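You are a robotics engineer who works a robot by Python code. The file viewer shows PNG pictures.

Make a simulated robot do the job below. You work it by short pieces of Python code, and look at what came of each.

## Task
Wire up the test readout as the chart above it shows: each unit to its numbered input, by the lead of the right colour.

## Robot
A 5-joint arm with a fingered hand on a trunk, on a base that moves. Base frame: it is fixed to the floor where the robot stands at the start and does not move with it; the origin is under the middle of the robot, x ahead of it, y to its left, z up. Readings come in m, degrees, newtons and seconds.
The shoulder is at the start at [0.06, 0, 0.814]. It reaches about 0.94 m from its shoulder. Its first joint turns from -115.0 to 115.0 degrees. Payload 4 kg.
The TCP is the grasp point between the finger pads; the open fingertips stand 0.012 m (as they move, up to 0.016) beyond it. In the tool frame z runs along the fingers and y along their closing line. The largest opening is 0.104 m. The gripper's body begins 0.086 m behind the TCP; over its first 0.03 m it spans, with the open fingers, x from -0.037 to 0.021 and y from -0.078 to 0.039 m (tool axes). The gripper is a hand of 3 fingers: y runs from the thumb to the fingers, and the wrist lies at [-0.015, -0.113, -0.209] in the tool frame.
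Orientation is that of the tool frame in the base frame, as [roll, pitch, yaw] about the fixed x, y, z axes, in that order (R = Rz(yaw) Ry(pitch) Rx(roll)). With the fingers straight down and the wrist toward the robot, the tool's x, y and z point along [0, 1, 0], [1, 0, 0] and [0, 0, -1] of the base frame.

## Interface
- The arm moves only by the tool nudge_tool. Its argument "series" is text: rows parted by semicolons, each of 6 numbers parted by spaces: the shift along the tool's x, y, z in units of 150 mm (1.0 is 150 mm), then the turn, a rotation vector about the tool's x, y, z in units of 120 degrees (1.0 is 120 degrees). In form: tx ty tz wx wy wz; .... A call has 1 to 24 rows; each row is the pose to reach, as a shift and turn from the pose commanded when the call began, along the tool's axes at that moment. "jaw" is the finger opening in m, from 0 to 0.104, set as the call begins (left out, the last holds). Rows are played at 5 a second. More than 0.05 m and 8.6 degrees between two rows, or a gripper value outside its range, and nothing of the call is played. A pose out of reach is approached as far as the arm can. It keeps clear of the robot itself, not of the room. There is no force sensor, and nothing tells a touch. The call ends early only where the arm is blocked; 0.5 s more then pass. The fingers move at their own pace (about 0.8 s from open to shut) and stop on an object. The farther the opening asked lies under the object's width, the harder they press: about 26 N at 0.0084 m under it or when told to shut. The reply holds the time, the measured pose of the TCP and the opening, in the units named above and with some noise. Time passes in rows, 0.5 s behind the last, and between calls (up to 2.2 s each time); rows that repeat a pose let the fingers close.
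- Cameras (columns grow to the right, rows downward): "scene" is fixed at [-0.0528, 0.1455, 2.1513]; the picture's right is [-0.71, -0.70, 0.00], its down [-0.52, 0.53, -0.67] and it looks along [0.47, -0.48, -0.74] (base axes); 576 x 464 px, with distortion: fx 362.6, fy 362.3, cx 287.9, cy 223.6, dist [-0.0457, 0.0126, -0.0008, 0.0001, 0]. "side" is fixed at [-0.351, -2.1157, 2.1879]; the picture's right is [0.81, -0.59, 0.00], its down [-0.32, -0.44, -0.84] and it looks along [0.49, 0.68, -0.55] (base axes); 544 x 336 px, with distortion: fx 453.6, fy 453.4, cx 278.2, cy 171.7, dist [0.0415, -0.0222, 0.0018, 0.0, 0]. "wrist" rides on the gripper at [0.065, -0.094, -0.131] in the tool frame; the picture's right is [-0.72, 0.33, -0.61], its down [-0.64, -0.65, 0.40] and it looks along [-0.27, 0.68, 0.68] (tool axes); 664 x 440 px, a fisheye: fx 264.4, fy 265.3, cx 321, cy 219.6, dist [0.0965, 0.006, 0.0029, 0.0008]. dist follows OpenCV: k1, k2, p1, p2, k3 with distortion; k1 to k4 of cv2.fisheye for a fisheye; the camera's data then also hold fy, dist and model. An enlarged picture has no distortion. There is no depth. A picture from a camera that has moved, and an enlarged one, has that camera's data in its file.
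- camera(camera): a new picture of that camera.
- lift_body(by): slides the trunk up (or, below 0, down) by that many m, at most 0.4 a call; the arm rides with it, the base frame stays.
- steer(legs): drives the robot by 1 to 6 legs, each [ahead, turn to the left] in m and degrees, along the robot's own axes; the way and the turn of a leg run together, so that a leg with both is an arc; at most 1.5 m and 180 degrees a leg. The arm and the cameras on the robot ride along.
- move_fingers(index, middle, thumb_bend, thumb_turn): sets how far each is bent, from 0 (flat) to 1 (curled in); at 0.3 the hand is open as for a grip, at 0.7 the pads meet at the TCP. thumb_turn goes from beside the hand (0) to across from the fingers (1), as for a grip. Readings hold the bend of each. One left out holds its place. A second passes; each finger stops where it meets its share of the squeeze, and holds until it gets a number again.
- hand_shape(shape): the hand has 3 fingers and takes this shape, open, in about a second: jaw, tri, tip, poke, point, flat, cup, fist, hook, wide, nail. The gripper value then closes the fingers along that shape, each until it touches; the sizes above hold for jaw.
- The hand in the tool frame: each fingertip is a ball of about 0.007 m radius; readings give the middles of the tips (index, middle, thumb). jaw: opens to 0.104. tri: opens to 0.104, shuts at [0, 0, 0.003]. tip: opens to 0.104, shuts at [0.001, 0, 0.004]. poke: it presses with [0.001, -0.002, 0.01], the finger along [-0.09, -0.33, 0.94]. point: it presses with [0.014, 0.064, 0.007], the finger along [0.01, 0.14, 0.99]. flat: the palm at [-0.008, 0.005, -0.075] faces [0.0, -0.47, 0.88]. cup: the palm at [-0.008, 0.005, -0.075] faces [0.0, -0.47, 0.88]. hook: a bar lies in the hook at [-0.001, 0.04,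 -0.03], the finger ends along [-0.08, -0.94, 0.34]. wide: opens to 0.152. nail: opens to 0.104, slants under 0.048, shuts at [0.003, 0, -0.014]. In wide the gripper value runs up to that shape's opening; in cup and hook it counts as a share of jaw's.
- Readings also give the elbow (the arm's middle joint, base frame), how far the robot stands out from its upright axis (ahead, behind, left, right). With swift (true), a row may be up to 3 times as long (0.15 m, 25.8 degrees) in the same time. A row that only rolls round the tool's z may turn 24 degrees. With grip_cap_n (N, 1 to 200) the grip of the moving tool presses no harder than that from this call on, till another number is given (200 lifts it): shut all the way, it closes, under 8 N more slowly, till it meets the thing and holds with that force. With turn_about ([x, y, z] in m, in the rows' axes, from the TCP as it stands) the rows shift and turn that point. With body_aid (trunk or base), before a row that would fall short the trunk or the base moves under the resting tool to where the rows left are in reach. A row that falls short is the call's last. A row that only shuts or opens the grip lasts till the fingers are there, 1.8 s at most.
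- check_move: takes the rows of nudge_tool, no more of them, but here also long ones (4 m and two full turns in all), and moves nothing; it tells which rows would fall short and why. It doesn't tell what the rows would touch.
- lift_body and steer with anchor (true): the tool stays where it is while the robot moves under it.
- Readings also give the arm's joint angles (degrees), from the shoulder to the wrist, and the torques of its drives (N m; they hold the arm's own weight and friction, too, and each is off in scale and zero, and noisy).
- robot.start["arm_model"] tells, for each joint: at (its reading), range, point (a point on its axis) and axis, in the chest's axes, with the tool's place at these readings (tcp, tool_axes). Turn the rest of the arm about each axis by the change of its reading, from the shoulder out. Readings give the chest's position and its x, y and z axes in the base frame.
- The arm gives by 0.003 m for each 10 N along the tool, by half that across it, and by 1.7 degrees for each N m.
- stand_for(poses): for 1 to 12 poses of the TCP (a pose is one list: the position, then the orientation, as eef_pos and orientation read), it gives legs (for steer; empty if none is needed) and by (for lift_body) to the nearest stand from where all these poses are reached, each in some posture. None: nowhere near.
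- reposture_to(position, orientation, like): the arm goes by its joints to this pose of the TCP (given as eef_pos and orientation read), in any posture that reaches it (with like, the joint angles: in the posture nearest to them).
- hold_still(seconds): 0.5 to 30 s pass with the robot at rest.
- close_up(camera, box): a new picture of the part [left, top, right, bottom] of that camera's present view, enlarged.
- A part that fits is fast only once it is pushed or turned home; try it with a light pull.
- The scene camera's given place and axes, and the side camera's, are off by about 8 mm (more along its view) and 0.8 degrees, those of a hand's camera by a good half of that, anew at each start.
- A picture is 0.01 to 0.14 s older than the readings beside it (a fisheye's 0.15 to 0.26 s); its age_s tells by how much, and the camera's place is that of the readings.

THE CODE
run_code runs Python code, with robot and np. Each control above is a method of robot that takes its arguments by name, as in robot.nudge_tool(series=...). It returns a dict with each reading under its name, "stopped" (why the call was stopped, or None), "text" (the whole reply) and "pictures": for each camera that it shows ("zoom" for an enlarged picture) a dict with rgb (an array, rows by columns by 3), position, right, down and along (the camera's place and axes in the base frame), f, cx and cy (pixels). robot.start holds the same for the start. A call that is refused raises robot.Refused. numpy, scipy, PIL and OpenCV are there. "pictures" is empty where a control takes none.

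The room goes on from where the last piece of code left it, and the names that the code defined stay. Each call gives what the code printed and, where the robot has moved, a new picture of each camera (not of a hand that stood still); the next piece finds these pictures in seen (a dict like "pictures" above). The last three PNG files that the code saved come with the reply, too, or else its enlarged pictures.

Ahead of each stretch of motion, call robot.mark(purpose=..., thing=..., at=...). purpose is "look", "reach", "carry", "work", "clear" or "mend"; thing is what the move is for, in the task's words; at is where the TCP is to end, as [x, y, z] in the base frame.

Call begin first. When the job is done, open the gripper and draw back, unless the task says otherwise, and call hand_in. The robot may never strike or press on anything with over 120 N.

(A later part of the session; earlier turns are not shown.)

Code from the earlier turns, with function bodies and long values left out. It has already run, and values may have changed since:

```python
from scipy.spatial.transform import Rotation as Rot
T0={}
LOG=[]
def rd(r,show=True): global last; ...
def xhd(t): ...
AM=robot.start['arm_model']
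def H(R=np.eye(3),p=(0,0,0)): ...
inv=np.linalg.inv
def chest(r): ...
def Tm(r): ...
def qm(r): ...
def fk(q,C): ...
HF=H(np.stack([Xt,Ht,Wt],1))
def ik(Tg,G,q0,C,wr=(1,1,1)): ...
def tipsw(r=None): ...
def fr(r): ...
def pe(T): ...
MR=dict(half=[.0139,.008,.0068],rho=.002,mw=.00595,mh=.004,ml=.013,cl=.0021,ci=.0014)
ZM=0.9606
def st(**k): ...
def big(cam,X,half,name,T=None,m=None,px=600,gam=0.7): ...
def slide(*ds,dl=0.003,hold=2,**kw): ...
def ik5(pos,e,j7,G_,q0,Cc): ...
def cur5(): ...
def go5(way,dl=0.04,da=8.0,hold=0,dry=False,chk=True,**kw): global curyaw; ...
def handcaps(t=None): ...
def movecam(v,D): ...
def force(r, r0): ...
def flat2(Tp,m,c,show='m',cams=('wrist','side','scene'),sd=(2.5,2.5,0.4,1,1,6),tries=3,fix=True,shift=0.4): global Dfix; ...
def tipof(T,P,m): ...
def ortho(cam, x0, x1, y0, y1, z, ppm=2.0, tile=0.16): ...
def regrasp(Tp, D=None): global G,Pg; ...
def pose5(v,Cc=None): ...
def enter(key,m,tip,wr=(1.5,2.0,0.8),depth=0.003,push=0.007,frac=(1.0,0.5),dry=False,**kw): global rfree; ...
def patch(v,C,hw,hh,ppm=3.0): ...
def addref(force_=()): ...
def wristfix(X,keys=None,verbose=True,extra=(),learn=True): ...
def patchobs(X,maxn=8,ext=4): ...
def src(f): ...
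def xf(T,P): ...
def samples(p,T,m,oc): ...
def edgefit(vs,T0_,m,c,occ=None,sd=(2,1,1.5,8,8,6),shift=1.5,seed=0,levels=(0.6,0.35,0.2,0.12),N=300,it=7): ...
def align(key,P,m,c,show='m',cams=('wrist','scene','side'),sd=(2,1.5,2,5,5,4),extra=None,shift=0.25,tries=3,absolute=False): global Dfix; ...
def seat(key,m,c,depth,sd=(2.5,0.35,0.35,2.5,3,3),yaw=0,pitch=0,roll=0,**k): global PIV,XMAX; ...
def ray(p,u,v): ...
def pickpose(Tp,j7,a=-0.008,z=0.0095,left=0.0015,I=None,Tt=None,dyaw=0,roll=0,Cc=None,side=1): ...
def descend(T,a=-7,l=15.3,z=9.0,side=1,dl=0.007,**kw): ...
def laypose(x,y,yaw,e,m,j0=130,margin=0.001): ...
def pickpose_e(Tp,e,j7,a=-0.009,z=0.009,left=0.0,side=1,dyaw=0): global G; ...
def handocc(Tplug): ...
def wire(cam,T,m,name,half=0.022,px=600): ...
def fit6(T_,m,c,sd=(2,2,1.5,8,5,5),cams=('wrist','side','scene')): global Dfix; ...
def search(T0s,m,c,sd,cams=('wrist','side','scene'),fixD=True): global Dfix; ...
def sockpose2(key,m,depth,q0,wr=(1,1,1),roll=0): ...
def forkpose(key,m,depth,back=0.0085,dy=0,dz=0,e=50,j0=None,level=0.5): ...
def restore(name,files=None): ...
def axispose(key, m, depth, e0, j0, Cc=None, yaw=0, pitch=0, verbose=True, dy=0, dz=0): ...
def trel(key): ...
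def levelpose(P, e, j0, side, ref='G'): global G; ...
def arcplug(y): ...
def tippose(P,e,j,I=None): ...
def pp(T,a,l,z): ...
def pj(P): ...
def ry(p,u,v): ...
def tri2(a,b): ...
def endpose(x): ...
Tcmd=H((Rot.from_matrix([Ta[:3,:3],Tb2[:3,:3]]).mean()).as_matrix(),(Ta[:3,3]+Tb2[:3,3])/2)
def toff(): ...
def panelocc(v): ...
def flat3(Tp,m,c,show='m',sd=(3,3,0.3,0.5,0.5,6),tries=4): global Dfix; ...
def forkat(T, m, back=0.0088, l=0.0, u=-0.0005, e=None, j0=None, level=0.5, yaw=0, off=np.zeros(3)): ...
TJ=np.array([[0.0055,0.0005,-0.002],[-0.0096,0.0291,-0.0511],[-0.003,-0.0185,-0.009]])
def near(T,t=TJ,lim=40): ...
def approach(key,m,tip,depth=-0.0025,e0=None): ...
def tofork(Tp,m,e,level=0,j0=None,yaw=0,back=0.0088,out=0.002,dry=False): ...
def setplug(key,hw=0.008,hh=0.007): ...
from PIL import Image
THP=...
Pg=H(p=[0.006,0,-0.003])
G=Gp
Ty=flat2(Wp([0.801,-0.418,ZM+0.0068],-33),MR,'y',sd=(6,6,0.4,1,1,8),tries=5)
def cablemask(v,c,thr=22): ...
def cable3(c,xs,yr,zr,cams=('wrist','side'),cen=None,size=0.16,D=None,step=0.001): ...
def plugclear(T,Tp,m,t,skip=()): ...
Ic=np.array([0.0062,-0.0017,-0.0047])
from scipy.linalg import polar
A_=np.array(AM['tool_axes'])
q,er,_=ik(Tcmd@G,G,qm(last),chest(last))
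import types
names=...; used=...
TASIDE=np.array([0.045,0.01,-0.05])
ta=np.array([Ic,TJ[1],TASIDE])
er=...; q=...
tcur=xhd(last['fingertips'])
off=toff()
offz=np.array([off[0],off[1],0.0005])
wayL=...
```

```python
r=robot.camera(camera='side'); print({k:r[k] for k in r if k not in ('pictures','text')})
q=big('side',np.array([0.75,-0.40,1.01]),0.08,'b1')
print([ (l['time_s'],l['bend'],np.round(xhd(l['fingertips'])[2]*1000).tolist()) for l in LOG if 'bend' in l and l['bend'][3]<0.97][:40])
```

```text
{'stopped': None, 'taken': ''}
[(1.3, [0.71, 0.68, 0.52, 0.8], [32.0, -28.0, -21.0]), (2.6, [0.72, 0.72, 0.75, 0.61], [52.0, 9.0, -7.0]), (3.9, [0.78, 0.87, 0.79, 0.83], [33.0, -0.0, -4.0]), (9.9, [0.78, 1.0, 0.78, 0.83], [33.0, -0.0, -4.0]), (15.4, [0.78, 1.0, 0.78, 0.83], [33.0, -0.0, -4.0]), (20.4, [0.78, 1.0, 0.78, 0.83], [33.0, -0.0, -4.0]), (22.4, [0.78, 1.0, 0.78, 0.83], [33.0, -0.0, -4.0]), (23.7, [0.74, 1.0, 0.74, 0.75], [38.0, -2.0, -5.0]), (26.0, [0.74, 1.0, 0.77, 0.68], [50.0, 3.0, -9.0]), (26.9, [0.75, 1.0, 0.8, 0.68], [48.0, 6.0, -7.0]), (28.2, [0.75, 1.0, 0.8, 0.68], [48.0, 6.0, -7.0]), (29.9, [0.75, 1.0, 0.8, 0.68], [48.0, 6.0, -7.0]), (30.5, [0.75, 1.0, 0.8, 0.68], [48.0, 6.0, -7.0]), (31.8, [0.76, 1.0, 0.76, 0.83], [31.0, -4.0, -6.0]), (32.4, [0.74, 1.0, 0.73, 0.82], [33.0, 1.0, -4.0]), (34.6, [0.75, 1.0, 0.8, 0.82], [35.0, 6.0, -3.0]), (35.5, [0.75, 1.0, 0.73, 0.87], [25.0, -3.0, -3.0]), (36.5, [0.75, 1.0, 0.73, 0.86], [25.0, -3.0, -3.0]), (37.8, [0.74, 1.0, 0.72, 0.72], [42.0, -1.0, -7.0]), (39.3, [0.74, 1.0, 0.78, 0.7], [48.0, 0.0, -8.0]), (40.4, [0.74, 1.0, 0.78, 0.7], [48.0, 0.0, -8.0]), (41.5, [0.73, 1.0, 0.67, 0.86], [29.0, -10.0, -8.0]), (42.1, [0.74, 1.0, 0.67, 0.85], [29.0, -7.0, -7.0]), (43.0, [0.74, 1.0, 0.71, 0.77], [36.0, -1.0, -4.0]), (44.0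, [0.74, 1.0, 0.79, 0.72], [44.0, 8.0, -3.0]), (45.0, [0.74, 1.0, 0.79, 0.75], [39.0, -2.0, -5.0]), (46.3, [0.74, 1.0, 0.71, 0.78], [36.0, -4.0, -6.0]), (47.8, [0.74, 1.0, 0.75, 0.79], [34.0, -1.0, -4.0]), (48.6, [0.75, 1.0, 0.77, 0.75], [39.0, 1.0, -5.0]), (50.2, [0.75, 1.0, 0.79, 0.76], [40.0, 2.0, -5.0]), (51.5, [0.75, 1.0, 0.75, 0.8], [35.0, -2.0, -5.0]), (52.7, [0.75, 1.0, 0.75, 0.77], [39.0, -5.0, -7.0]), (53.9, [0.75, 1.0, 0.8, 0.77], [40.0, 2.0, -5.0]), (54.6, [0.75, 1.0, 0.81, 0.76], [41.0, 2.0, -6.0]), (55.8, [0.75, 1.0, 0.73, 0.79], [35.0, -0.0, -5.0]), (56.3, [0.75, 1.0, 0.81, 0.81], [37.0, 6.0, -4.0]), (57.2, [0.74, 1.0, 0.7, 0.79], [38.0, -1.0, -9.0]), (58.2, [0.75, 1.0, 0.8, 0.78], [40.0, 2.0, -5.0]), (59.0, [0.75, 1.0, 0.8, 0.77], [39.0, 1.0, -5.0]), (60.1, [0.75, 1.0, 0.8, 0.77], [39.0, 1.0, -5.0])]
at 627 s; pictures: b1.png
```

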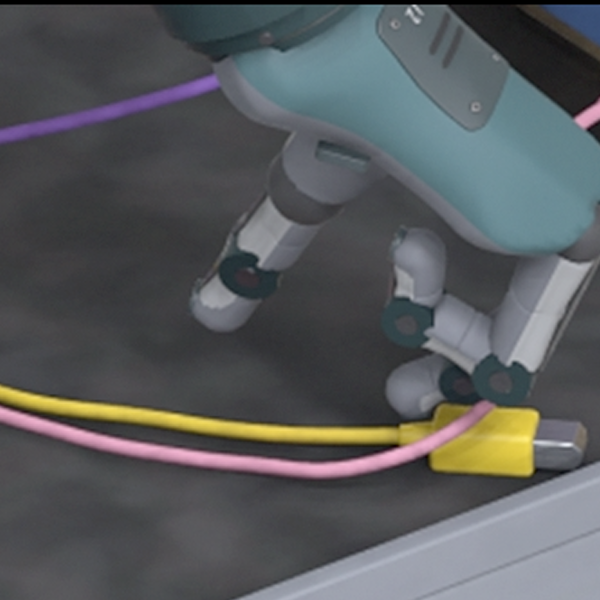

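```python
st(thumb_turn=0.1,thumb_bend=0.8)
tcur=xhd(last['fingertips'])
for v in wayL:
    T=H(p=offz)@pose5(v); print(np.round(xf(T@HF,tcur[[0,2]])-[0,0,ZM],3).tolist(),np.round(xf(inv(Ty),xf(T@HF,tcur[[2]]))*1000).tolist(),near(T,tcur,25),plugclear(T,Ty,MR,tcur))
```

```text
628.1 [0.75, 1.0, 0.83, 0.73] 0.0234 [[6.7, -1.7, -4.7], [-9.6, 29.1, -51.1], [42.7, 8.9, -4.6]] None
    [ -0.24 -22.93  -7.46  -0.55   0.06]
[[0.766, -0.419, 0.018], [0.797, -0.399, 0.025]] [[-15.0, 27.0, 19.0]] {'mat': (11.0, 'idxtip'), 'rimR': (18.6, 'idx2')} {'idxtip': 3.1, 'idx2': 5.6}
[[0.765, -0.425, 0.012], [0.794, -0.402, 0.018]] [[-16.0, 22.0, 12.0]] {'mat': (5.5, 'idxtip'), 'rimR': (14.2, 'idx2')} {'thumbtip': 8.4, 'idxtip': 1.6, 'idx2': 4.5}
[[0.773, -0.436, 0.009], [0.801, -0.411, 0.014]] [[-4.0, 20.0, 8.0]] {'mat': (2.2, 'idxtip'), 'rimR': (4.4, 'idx2')} {'thumbtip': 4.4, 'thumb2': 9.2, 'idxtip': 1.3, 'idx2': 4.1}
at 628 s; pictures: scene, wrist, side
```

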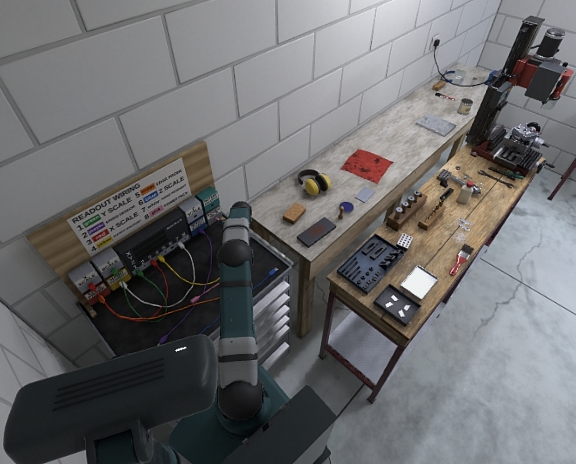

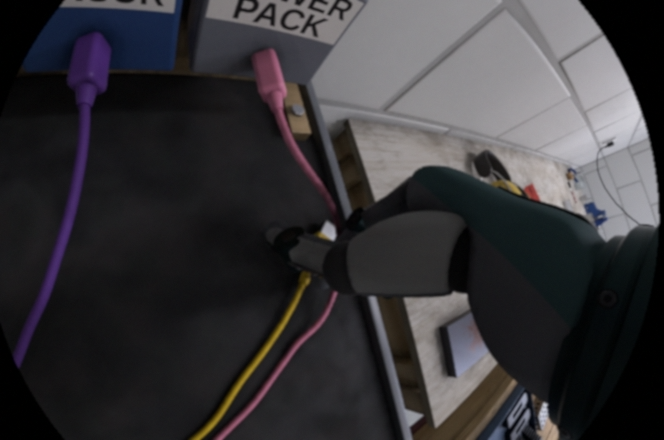

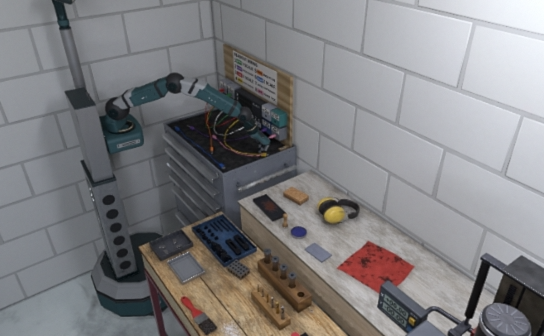

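```python
go5(wayL,dl=0.007,da=5,chk=False,hold=1); fr(last)
Dfix=wristfix(Ty[:3,3]); print(np.round(xf(inv(Ty),xf(Dfix,tipsw()))*1000,1).tolist(),np.round(xf(Dfix,tipsw())[:,2]-ZM,4))
q=big('side',np.array([0.775,-0.42,0.975]),0.05,'b1',T=Ty,m=MR)
q=big('scene',np.array([0.775,-0.42,0.975]),0.05,'b2',T=Ty,m=MR)
```

```text
clear mm {'panel': (np.float64(80.3), 'thumbtip', 0), 'board': (np.float64(124.0), 'thumbtip', 0), 'mat': (np.float64(1.7), 'idxtip', 74), 'footR': (np.float64(63.4), 'thumbtip', 0), 'rimR': (np.float64(1.7), 'idx2', 74), 'plug4': (np.float64(225.8), 'cam', 73), 'plug7': (np.float64(160.1), 'cam', 74), 'plugPOWER': (np.float64(60.4), 'thumbtip', 0), 'boot7': (np.float64(154.8), 'cam', 74), 'boot4': (np.float64(223.7), 'cam', 73), 'plug3': (np.float64(251.2), 'cam', 69), 'boot3': (np.float64(249.9), 'cam', 70), 'plug1': (np.float64(305.0), 'cam', 65), 'boot1': (np.float64(304.8), 'cam', 66), 'bootPOWER': (np.float64(53.6), 'thumbtip', 0), 'plugSPEED': (np.float64(100.8), 'thumb2', 0), 'bootSPEED': (np.float64(98.5), 'thumb2', 0)}
t 630.2 meas-cmd mm [-1.4  0.8  0.1] deg [ 0.05 -0.24 -0.18] q [36.9 53.5 84.5 -8.1 -5.7] tau [  0.01 -21.41  -6.21  -0.91   0.12] chest z 1.2147
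630.2 [0.75, 1.0, 0.85, 0.78] 0.0207 [[6.7, -1.7, -4.7], [-9.6, 29.1, -51.1], [38.1, 12.7, -2.3]] None
wristfix [-0.14 -0.23 -0.07  0.02 -0.01 -0.02] POWER0(0.0,0.0)
[[-7.2, -19.7, 2.4], [-21.3, -33.7, 56.9], [1.0, 13.2, 9.7]] [0.0088 0.0633 0.0159]
at 630 s; pictures: scene, wrist, side, b1.png, b2.png
```

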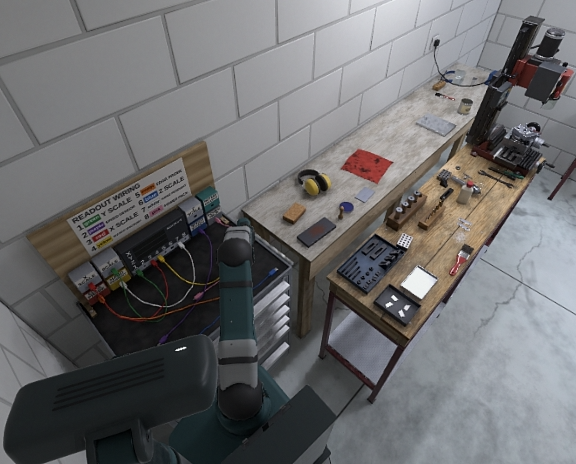

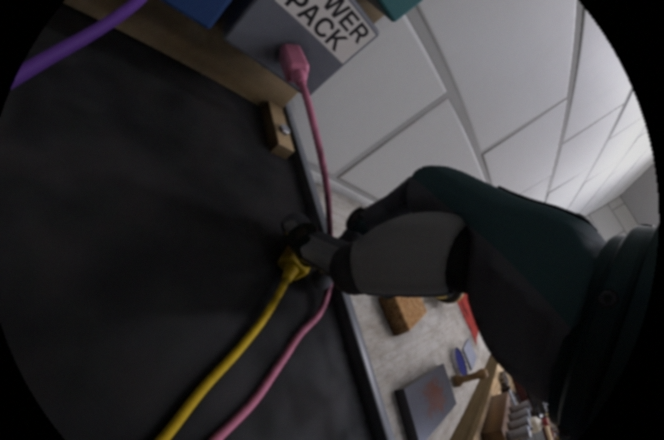

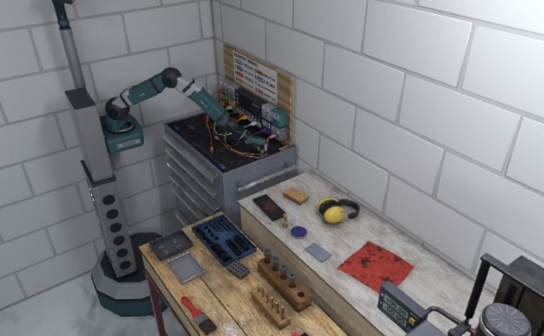

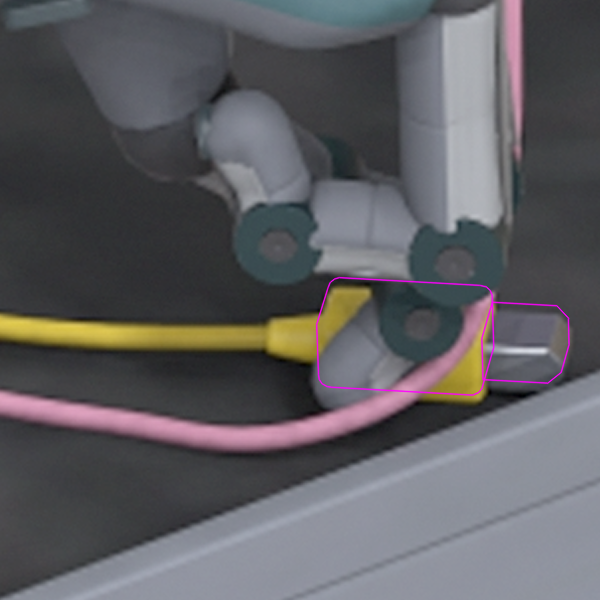

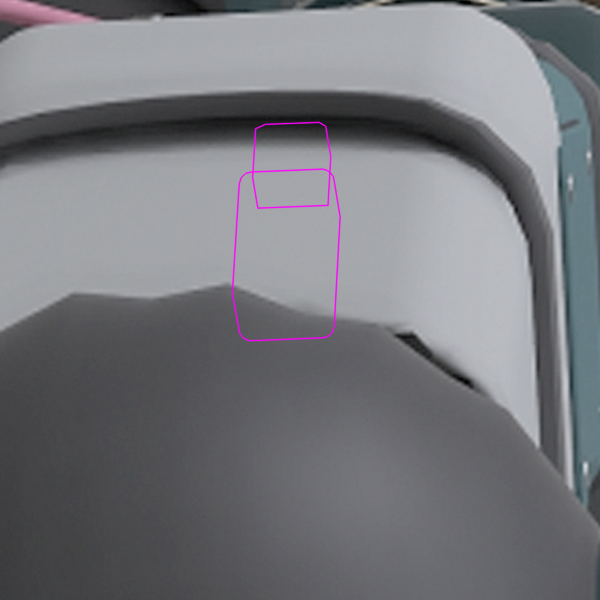

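```python
C=Ty[:3,3]-0.137*Ty[:3,0]; print(C)
tcur=xhd(last['fingertips']); tn=np.array([Ic,TJ[1],THP[0]])
spec=[(-40,41,3),(-35,43,18),(-28,47,38),(-20,52,56),(-10,53,70)]
wayS=[tippose(pp(arcplug(y),-6,-14.5,9.0),e,j) for y,e,j in spec]
for v,(y,e,j) in zip(wayS,spec):
    T=pose5(v); Tp=arcplug(y); print(y,np.round(xf(inv(Tp),xf(T@HF,np.r_[tcur[[2]],tn[[2]]]))*1000).tolist(),near(T,tcur,25),plugclear(T,Tp,MR,tcur),near(T,tn,10),plugclear(T,Tp,MR,tn,('idxtip','idx2')))
```

```text
[ 0.6905 -0.3346  0.9659]
-40 [[7.0, 16.0, 14.0], [-38.0, -22.0, -9.0]] {'mat': (2.0, 'idxtip'), 'rimR': (8.3, 'idx2')} {'thumbtip': 4.0, 'thumb2': 10.5, 'idxtip': -1.0, 'idx2': 5.2} {'mat': (-11.4, 'thumbtip'), 'rimR': (8.3, 'idx2')} {}
-35 [[14.0, 9.0, 19.0], [-39.0, -11.0, -8.0]] {'mat': (2.1, 'idxtip'), 'rimR': (11.7, 'idx2')} {'thumbtip': 5.2, 'idxtip': -1.0, 'idx2': 8.8} {'mat': (-11.0, 'thumbtip')} {}
-28 [[21.0, -4.0, 23.0], [-36.0, 3.0, -5.0]] {'mat': (2.2, 'idxtip'), 'rimR': (7.4, 'mid1')} {'thumbtip': 10.6, 'idxtip': -0.9} {'mat': (-7.3, 'thumbtip'), 'rimR': (7.4, 'mid1')} {}
-20 [[23.0, -18.0, 23.0], [-27.0, 14.0, 1.0]] {'mat': (2.2, 'idxtip'), 'rimR': (17.9, 'mid1')} {'idxtip': -0.7} {'mat': (-1.4, 'thumbtip')} {'thumbtip': 7.3}
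-10 [[19.0, -30.0, 23.0], [-17.0, 19.0, 5.0]] {'mat': (2.3, 'idxtip')} {'idxtip': -0.5} {'mat': (2.0, 'idxtip')} {'thumbtip': 4.1}
at 630 s; pictures: none, as the robot has not moved
```

```python
Gp,vl=levelpose(pp(arcplug(-3),-6,-14.5,9),52,76,-1,'I'); 
way=wayS+[tippose(pp(arcplug(-3),-6,-14.5,9.0),52,vl[4])]
robot.mark(purpose='work',thing='yellow lead: turn its free plug toward the panel',at=[float(x) for x in pose5(way[-1])[:3,3]])
go5(way,dl=0.007,da=6,chk=False,hold=0); fr(last)
st(thumb_bend=0.3)
Ty=flat2(arcplug(-3),MR,'y',sd=(6,3,0.4,1,1,10),tries=5)
```

```text
clear mm {'panel': (np.float64(46.1), 'thumbtip', 149), 'board': (np.float64(88.9), 'thumbtip', 149), 'mat': (np.float64(1.7), 'idxtip', 0), 'footR': (np.float64(35.1), 'thumbtip', 113), 'rimR': (np.float64(1.7), 'idx2', 0), 'plug4': (np.float64(214.3), 'cam', 149), 'plug7': (np.float64(141.8), 'cam', 149), 'plugPOWER': (np.float64(33.0), 'thumbtip', 148), 'boot7': (np.float64(141.6), 'cam', 42), 'boot4': (np.float64(214.1), 'cam', 29), 'plug3': (np.float64(241.3), 'cam', 30), 'boot3': (np.float64(241.0), 'cam', 28), 'plug1': (np.float64(296.7), 'cam', 28), 'boot1': (np.float64(297.3), 'cam', 26), 'bootPOWER': (np.float64(27.8), 'thumb2', 142), 'plugSPEED': (np.float64(55.5), 'thumb2', 149), 'bootSPEED': (np.float64(55.5), 'thumb2', 149)}
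t 634.0 meas-cmd mm [-2.2  2.2  1.8] deg [-0.17 -0.12 -0.1 ] q [31.1 52.4 87.1  2.4 73.4] tau [ -0.55 -21.11  -6.35  -0.74   0.03] chest z 1.2147
634.0 [0.75, 1.0, 0.85, 0.82] 0.0174 [[6.7, -1.7, -4.7], [-9.6, 29.1, -51.1], [34.4, 14.0, -2.2]] None
635.3 [0.75, 1.0, 0.34, 0.71] 0.051 [[6.7, -1.7, -4.7], [-9.6, 29.1, -51.1], [45.3, -42.8, -38.5]] None
    [ -0.57 -20.93  -6.26  -0.74   0.05]
the op, or a key or number that it needs
wristfix [ 0.53 -0.53  0.43 -0.11 -0.05 -0.11] 8(0.1,-0.5) SPEED0(-0.1,-0.2) POWER1(-0.1,-0.1) SPEED1(0.1,0.1) sr(-0.3,1.3) POWER0(0.3,0.2)
plug [ 0.8417 -0.346   0.9658 -7.4     0.2     0.1   ] score 213/501 [array([ 0.1, -0.1])] []
 tips in plug frame [[-20.8, -11.1, 6.3], [2.3, 33.8, 48.4]] above mat [11.6 53.6] true-cmd [-1.3  1.7  2.2]
at 635 s; pictures: scene, wrist, side, m.png
```

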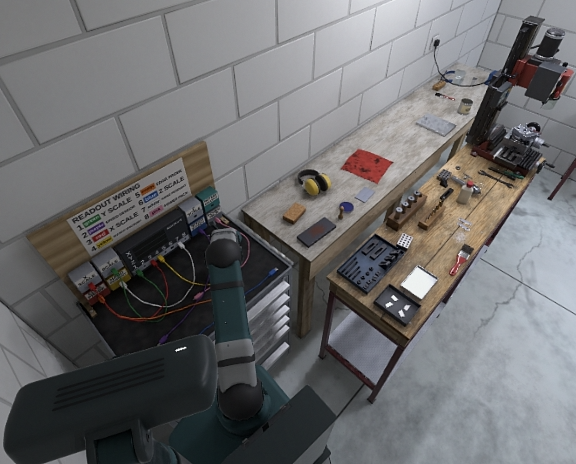

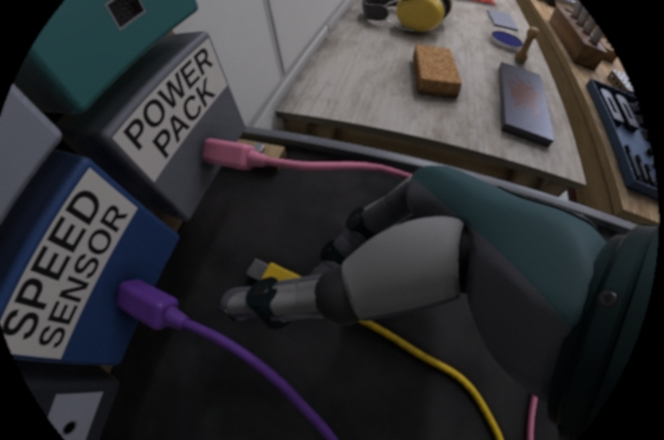

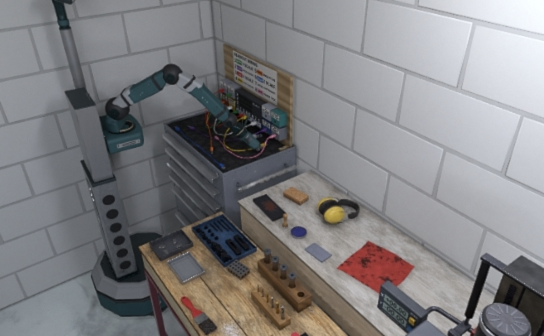

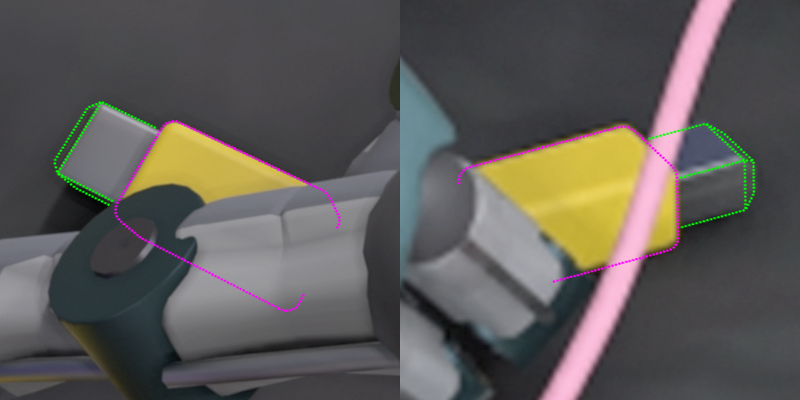

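```python
st(thumb_turn=1.0,thumb_bend=0.45)
Ty=flat2(Ty,MR,'y',sd=(3,3,0.4,1,1,6),tries=4)
q=big('wrist',xf(Ty,[-0.012,0,0])[0],0.035,'b1')
o=ortho('side',0.58,0.94,-0.47,-0.05,ZM+0.004,2.4); Image.fromarray(o).save('o2.png')
```

```text
636.6 [0.75, 1.0, 0.51, 0.99] 0.0225 [[6.7, -1.7, -4.7], [-9.6, 29.1, -51.1], [0.9, -35.0, -22.7]] None
    [ -0.24 -20.95  -6.37  -0.69   0.04]
the op, or a key or number that it needs
wristfix [ 0.51 -0.57  0.43 -0.15 -0.05 -0.15] 8(0.2,-0.5) SPEED0(-0.0,-0.2) POWER1(-0.1,-0.1) SPEED1(0.1,0.2) POWER0(0.3,0.2) sr(-0.4,1.5)
plug [ 0.8416 -0.3458  0.9662 -7.6     0.1     0.9   ] score 267/500 [array([0.3, 0.1])] []
 tips in plug frame [[-20.7, -11.2, 6.2], [-26.4, 26.4, 10.3]] above mat [11.6 16.3] true-cmd [-1.3  1.7  2.2]
at 637 s; pictures: scene, wrist, side, m.png, b1.png, o2.png
```

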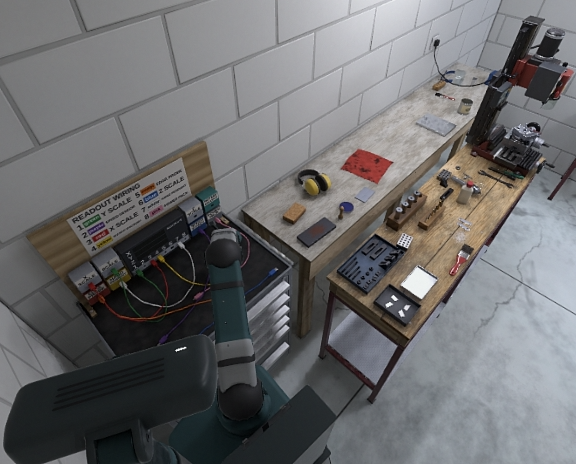

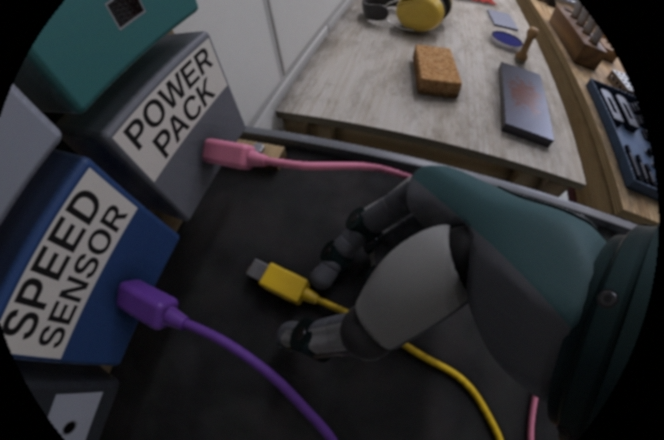

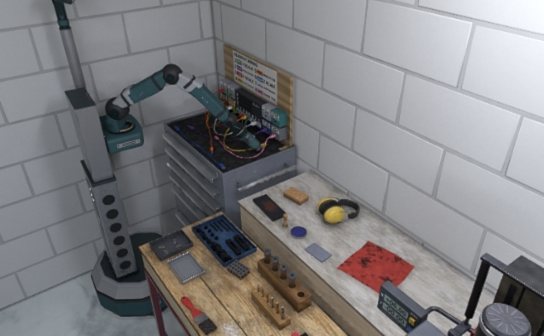

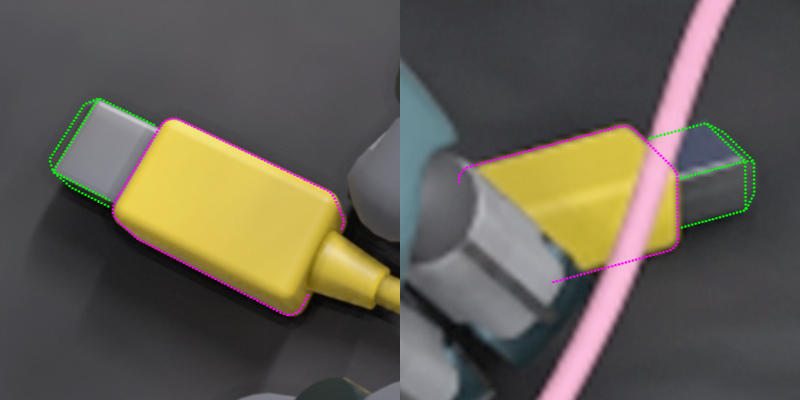

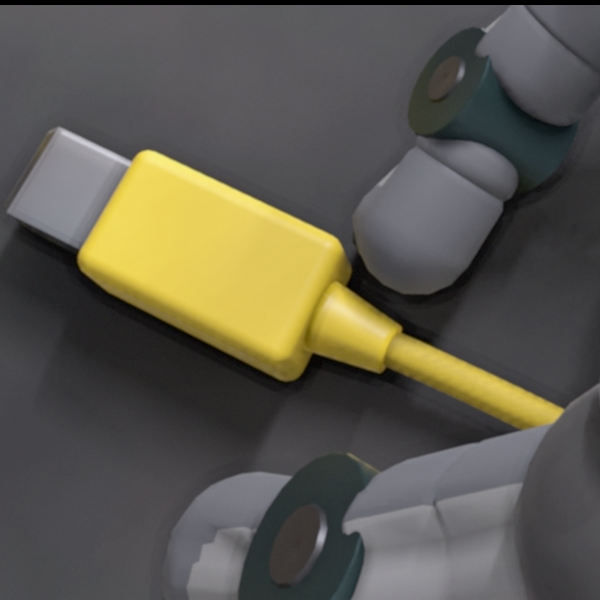

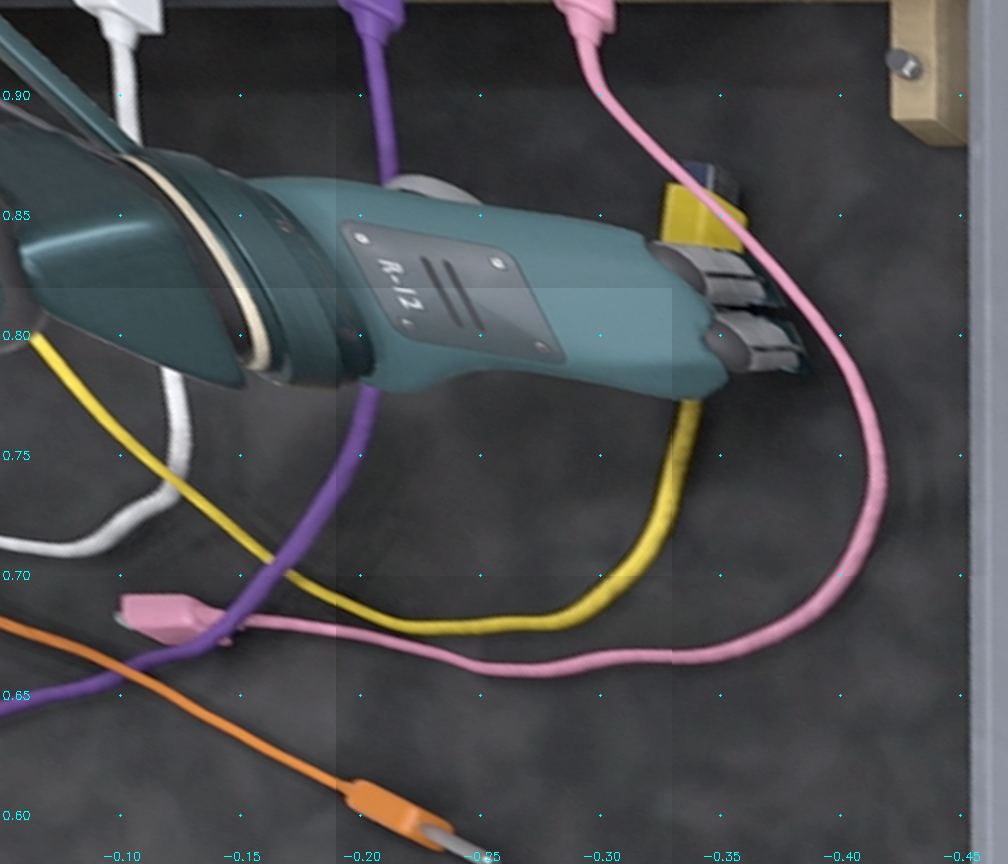

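```python
Ty0=Ty.copy()
slide(Ty[:3,:3]@np.array([0.0,-0.0065,0])+[0,0,-0.0015],dl=0.004,hold=0)
Ty=flat2(Ty,MR,'y',sd=(3,4,0.4,1,1,6),tries=4,cams=('wrist','side'))
print(pe(inv(Ty0)@Ty))
```

```text
t 637.3 meas-cmd mm [-0.6  1.1  2. ] deg [-0.04  0.05 -0.04] q [31.5 52.9 86.3  2.8 73. ] tau [ -0.04 -21.24  -6.03  -0.74   0.01] chest z 1.2147
wristfix [-0.12 -0.15 -0.15  0.13  0.04  0.24] SPEED0(-0.2,-0.1) POWER1(-0.1,-0.0) SPEED1(0.2,-0.1) POWER0(0.4,0.1) sr(-0.0,0.1)
plug [ 0.8409 -0.3467  0.9663 -4.6     0.1     1.3   ] score 270/490 [array([0.4, 0.2])] []
 tips in plug frame [[-20.2, -16.5, 4.1], [-24.3, 19.5, 6.9]] above mat [ 9.5 13.1] true-cmd [-0.7  0.9  1.8]
[-0.0005 -0.001   0.0001  3.      0.1     0.4   ]
at 637 s; pictures: scene, wrist, side, m.png
```

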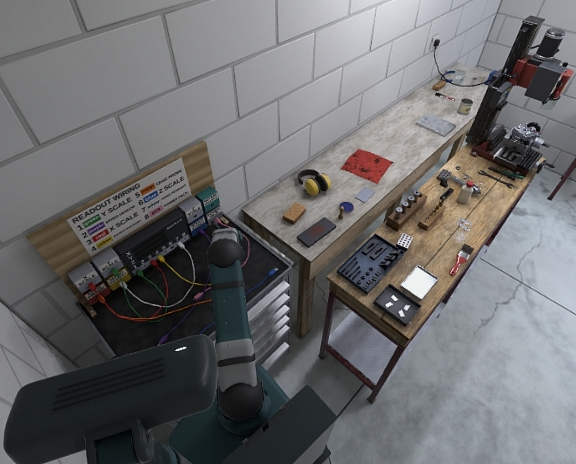

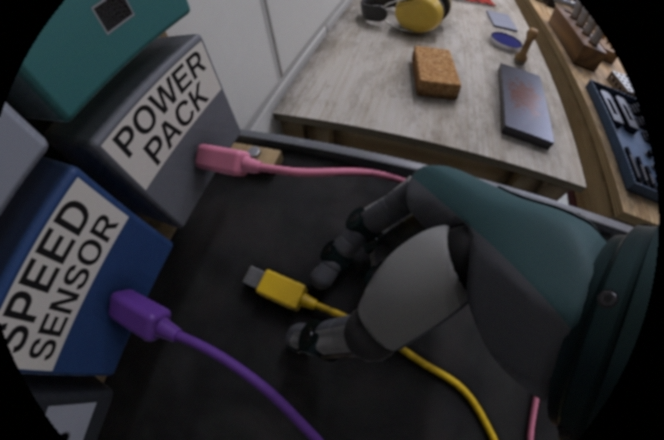

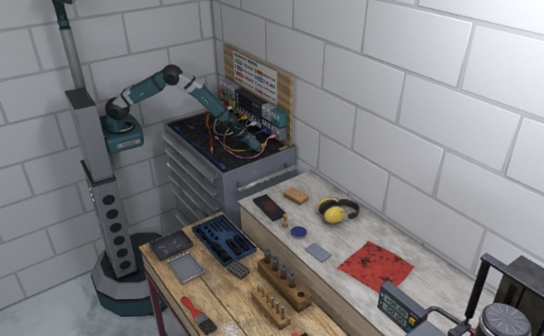

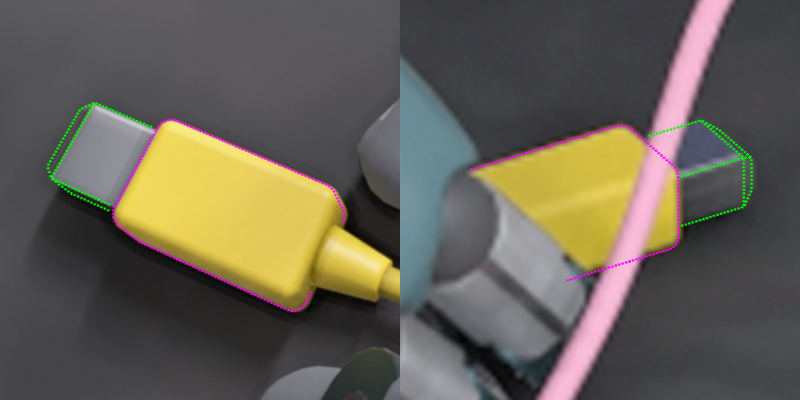

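```python
robot.mark(purpose='reach',thing='yellow lead, free plug',at=[float(x) for x in Tcmd[:3,3]+[0.014,0,0]])
slide(Ty[:3,:3]@np.array([0.0125,0.0,0])+[0,0,-0.0003],Ty[:3,:3]@np.array([0.002,0.0012,0]),dl=0.005,hold=0,grip_cap_n=16)
print(np.round(xf(inv(Ty),xf(Dfix,tipsw()))*1000,1).tolist())
st(index=0.755,thumb_bend=0.655)
Ty2=flat2(Ty,MR,'y',sd=(2,3,0.8,3,3,8),tries=4,cams=('wrist','side'))
```

```text
t 638.6 meas-cmd mm [-0.7  1.8  1.1] deg [ 0.25 -0.13 -0.  ] q [30.9 54.6 82.8  4.6 73.5] tau [ -0.31 -21.08  -6.39  -0.82   0.02] chest z 1.2147
[[-5.9, -14.6, 2.9], [-52.7, -25.8, 35.4], [-10.0, 21.3, 5.9]]
639.9 [0.74, 1.0, 0.68, 1.0] 0.0115 [[5.2, 1.0, -1.2], [-9.6, 29.1, -51.1], [-1.8, -22.4, -12.4]] None
    [  0.56 -17.88  -4.49  -0.08  -0.14]
wristfix [ 0.09 -1.36  0.03 -0.01  0.01  0.03] SPEED0(-0.1,-0.1) POWER1(-0.1,-0.0) SPEED1(0.1,0.1) POWER0(0.3,0.2)
plug [ 0.8413 -0.3504  0.9663  2.1    -1.3     0.3   ] score 224/409 [array([0.3, 0. ])] []
 tips in plug frame [[-7.1, -14.5, 2.6], [-8.3, 12.4, 3.1]] above mat [8.1 8.8] true-cmd [0.5 0.8 4. ]
at 640 s; pictures: scene, wrist, side, m.png
```

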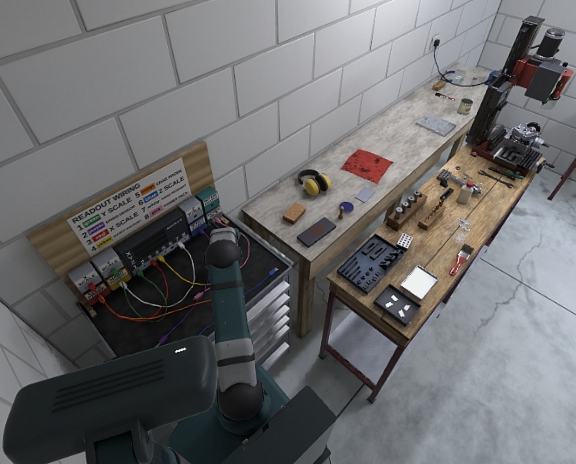

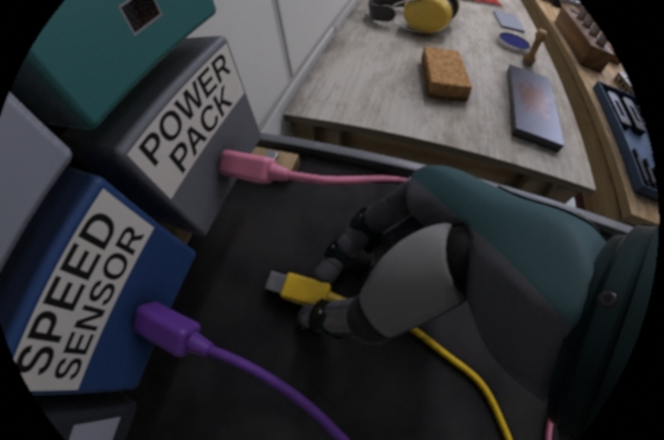

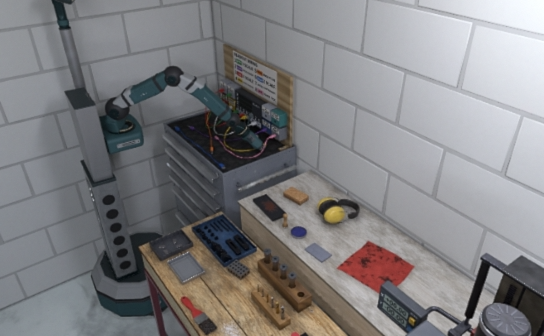

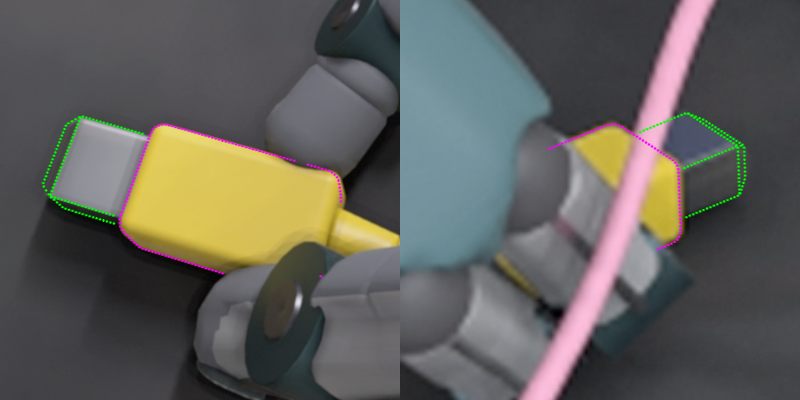

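```python
regrasp(Ty2,Dfix)
vs_,Ts_=sockpose2('ROT',MR,-0.010,[30,45,75,22,73])
c5=cur5()
way=[c5+[-0.004,0.001,0.018,0,0],[0.812,-0.352,1.04,c5[3],c5[4]],[0.818,-0.375,1.098,vs_[3],vs_[4]],vs_+[-0.01,0.001,0,0,0],vs_]
robot.mark(purpose='carry',thing='yellow lead to the rotary encoder',at=[float(x) for x in Ts_[:3,3]])
go5(way,dl=0.018,da=5,hold=1,chk=False); fr(last)
T,tip,P=align('ROT',Pg,MR,'y',cams=('wrist','side','scene'),sd=(2,1.5,2,6,8,5))
```

```text
w in plug frame [ 0.469 -0.38  -0.797] pinch a,u [-7.7  2.9]
[ 0.8482 -0.3901  1.1128 52.9159 73.2849] q [32.6 46.5 70.7 25.7 73.3] plug [ 0.8559 -0.39    1.11    0.6    -0.4     0.6   ] {'panel': (36.1, 'idxtip'), 'plugPOWER': (69.7, 'thumbtip'), 'bootPOWER': (71.9, 'thumbtip')} (np.float64(13.1), 'idxtip', 0)
clear mm {'panel': (np.float64(36.1), 'idxtip', 124), 'board': (np.float64(82.1), 'idxtip', 124), 'mat': (np.float64(-3.2), 'thumbtip', 0), 'footR': (np.float64(54.3), 'idx1', 0), 'rimR': (np.float64(41.7), 'mid1', 0), 'plug4': (np.float64(210.5), 'thumb2', 17), 'plug7': (np.float64(121.8), 'thumb2', 17), 'plugPOWER': (np.float64(41.3), 'idxtip', 29), 'boot7': (np.float64(122.6), 'thumb2', 20), 'boot4': (np.float64(213.0), 'thumb2', 20), 'plug3': (np.float64(240.7), 'thumb2', 17), 'boot3': (np.float64(242.2), 'wrist', 0), 'plug1': (np.float64(298.3), 'wrist', 0), 'boot1': (np.float64(298.3), 'wrist', 0), 'bootPOWER': (np.float64(33.9), 'idx2', 32), 'plugSPEED': (np.float64(44.8), 'thumbtip', 28), 'bootSPEED': (np.float64(39.8), 'thumb2', 20)}
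t 642.7 meas-cmd mm [-2.1  0.2  2.1] deg [ 0.07 -0.01 -0.06] q [32.6 45.8 71.4 25.6 73.4] tau [ -1.03 -20.73  -7.54  -0.79   0.1 ] chest z 1.2147
642.7 [0.73, 1.0, 0.68, 1.0] 0.0106 [[10.5, 0.5, -1.9], [-9.6, 29.1, -51.1], [1.1, -22.2, -10.5]] None
wristfix [-1.77  0.03  1.84  0.02 -0.21 -0.  ] ROT(-0.0,-0.2) Z(-0.1,0.0) ROT0(0.2,0.1) ROT1(0.1,0.0) Z0(0.2,0.4)
tip-socket mm [-8.  -0.7  7.2] ypr [ 3.3 -8.3 -0.9] score 149/423 in G [ 0.0139 -0.0023 -0.0033  2.9    -7.6    -1.5   ] others []
at 643 s; pictures: scene, wrist, side, m.png
```

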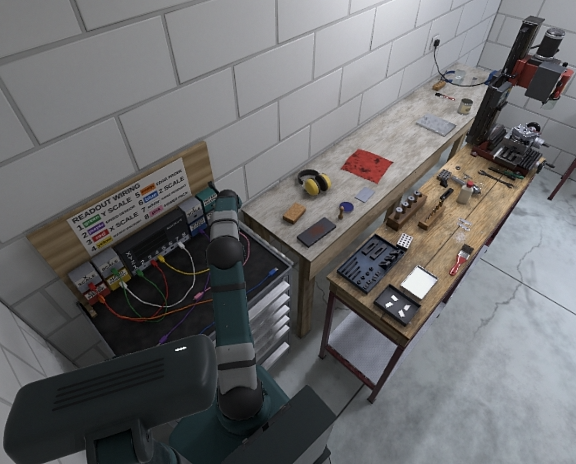

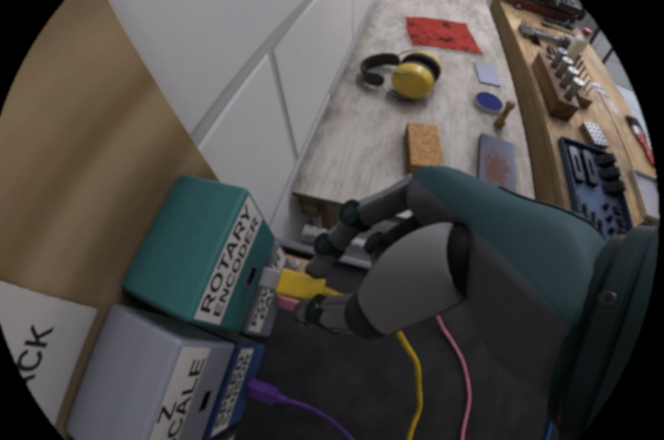

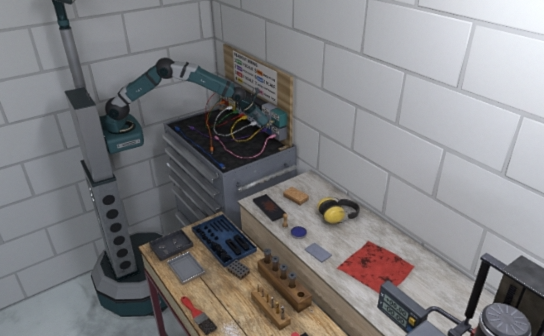

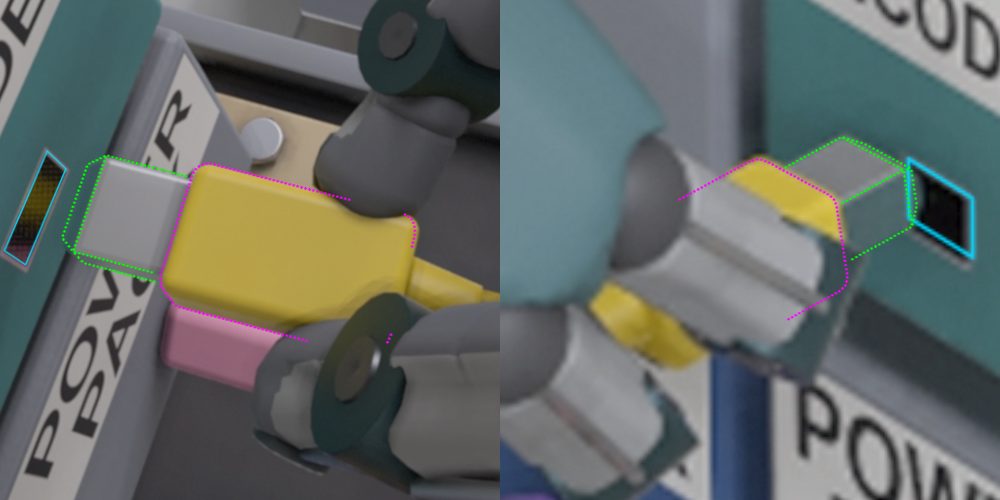

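```python
Pg=P
enter('ROT',MR,tip,depth=0.003,push=0.0,dry=True)
off=tipof(Tcmd,Pg,MR)-T0['ROT']-tip
v,T=sockpose2('ROT',MR,-0.004,qm(last),wr=(1,1,1))
```

```text
cmd-true [ 3.9 -0.2 -4.1] e,j7 [61.6 76.2] entry ypr [ 0.7 -2.3  5.8] shift mm 0.5 0.8 clear at end (np.float64(21.2), 'idxtip', 0)
[ 0.8484 -0.3892  1.1134 59.747  73.5684] q [32.5 49.5 62.3 37.9 73.6] plug [ 0.862  -0.3911  1.1088  2.8    -2.9     3.7   ] {'panel': (31.7, 'idxtip'), 'board': (77.7, 'idxtip'), 'plugPOWER': (70.4, 'thumbtip'), 'bootPOWER': (73.1, 'thumbtip')} (np.float64(14.7), 'idxtip', 0)
at 643 s; pictures: none, as the robot has not moved
```

```python
v=np.r_[cur5()[:3],60.5,74.5]
for i in range(3): v[:3]+=T0['ROT']+off+[-0.003,0,0]-tipof(pose5(v),Pg,MR)
go5([v],dl=0.004,da=3,hold=1,chk=False); fr(last)
T,tip,P=align('ROT',Pg,MR,'y',cams=('wrist','side'),sd=(1.5,1.2,1.5,4,4,4))
```

```text
clear mm {'panel': (np.float64(26.9), 'idxtip', 24), 'board': (np.float64(72.9), 'idxtip', 24), 'mat': (np.float64(141.4), 'idx2', 24), 'footR': (np.float64(118.1), 'idx2', 24), 'rimR': (np.float64(130.5), 'idx2', 24), 'plug4': (np.float64(260.2), 'thumbtip', 24), 'plug7': (np.float64(172.5), 'thumbtip', 24), 'plugPOWER': (np.float64(66.1), 'thumbtip', 24), 'boot7': (np.float64(177.8), 'thumbtip', 24), 'boot4': (np.float64(265.4), 'thumbtip', 24), 'plug3': (np.float64(290.1), 'thumbtip', 24), 'boot3': (np.float64(295.2), 'thumbtip', 24), 'plug1': (np.float64(350.6), 'thumbtip', 24), 'boot1': (np.float64(355.6), 'thumbtip', 24), 'bootPOWER': (np.float64(69.4), 'thumbtip', 24), 'plugSPEED': (np.float64(89.5), 'thumbtip', 24), 'bootSPEED': (np.float64(95.6), 'thumbtip', 24)}
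t 644.1 meas-cmd mm [-0.9  1.9  1.3] deg [0.06 0.22 0.03] q [32.3 50.7 60.4 39.6 74.4] tau [ -0.6  -22.69  -7.71  -0.69   0.03] chest z 1.2147
644.1 [0.73, 1.0, 0.68, 1.0] 0.0106 [[10.5, 0.5, -1.9], [-9.6, 29.1, -51.1], [1.1, -22.2, -10.5]] None
wristfix [-0.27 -0.61  0.31  0.02 -0.02 -0.03] ROT1(-0.1,0.1) ROT0(0.1,-0.2)
tip-socket mm [-1.8 -0.4 -0.1] ypr [ 2.6 -3.7  5.2] score 180/417 in G [ 0.0122 -0.0037 -0.0014  3.4    -8.8    -0.9   ] others []
at 644 s; pictures: scene, wrist, side, m.png
```

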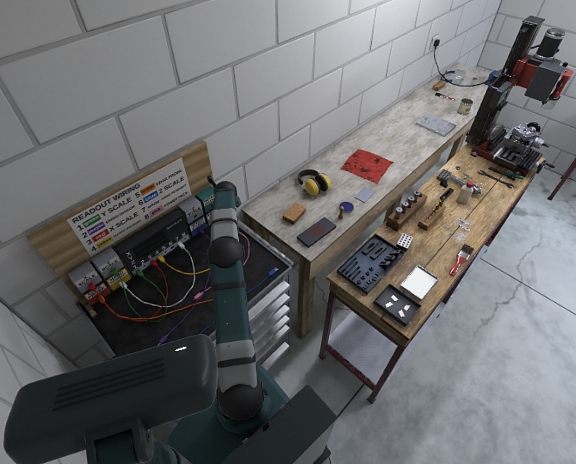

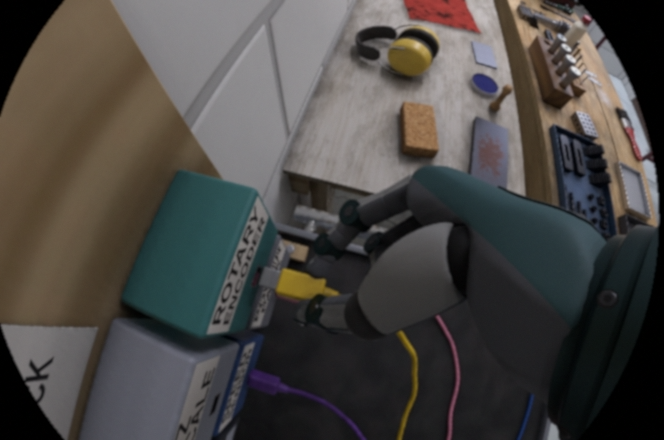

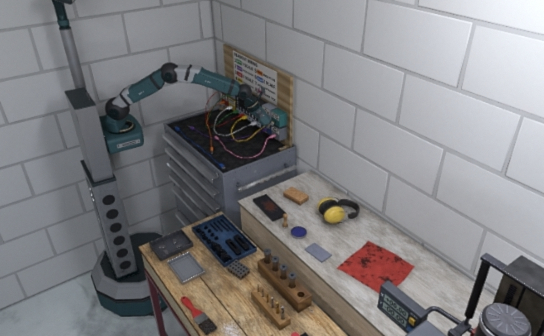

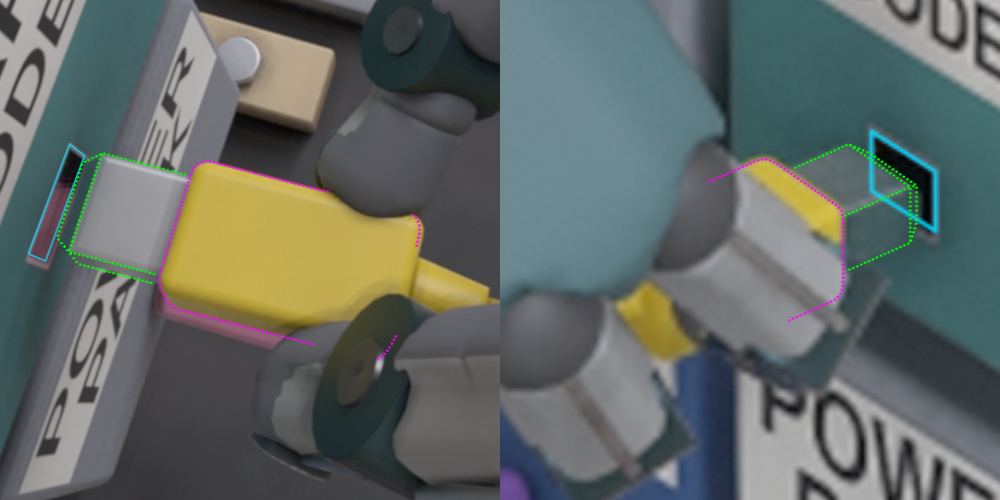

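```python
Pg=P; rfree=last
robot.mark(purpose='work',thing='yellow plug into the rotary encoder',at=[float(x) for x in Tcmd[:3,3]+[0.015,0,0]])
slide([0.0048,0.0003,0.0002],[0.003,0.0007,0.0015],[0.003,0,0.0003],dl=0.0025,hold=1); fr(last); print('F',force(last,rfree))
T,tip,P=seat('ROT',MR,'y',0.005,cams=('wrist','side'),sd=(2.5,0.5,0.5,3,3,3))
```

```text
t 645.6 meas-cmd mm [-3.9 -0.3  0.7] deg [0.28 0.04 0.17] q [31.8 52.1 57.3 41.2 74.8] tau [ -3.88 -23.35  -8.54  -1.48   0.17] chest z 1.2133
645.6 [0.74, 1.0, 0.68, 1.0] 0.0106 [[10.5, 0.5, -1.9], [-9.6, 29.1, -51.1], [0.5, -21.5, -9.8]] None
F [-6.  -1.3  0.1]
no panel features seen
tip-socket mm [ 5.4  1.5 -0.5] ypr [ 3.   2.6 -1.6] score 81/230 in G [ 0.0113 -0.0014 -0.0003  3.     -2.3    -7.8   ] others []
 tips in plug frame [[-7.2, -13.7, 2.0], [-56.3, -17.8, 36.7], [-8.6, 11.8, 2.0]] (np.float64(20.0), 'idxtip', 0)
at 646 s; pictures: scene, wrist, side, m.png
```

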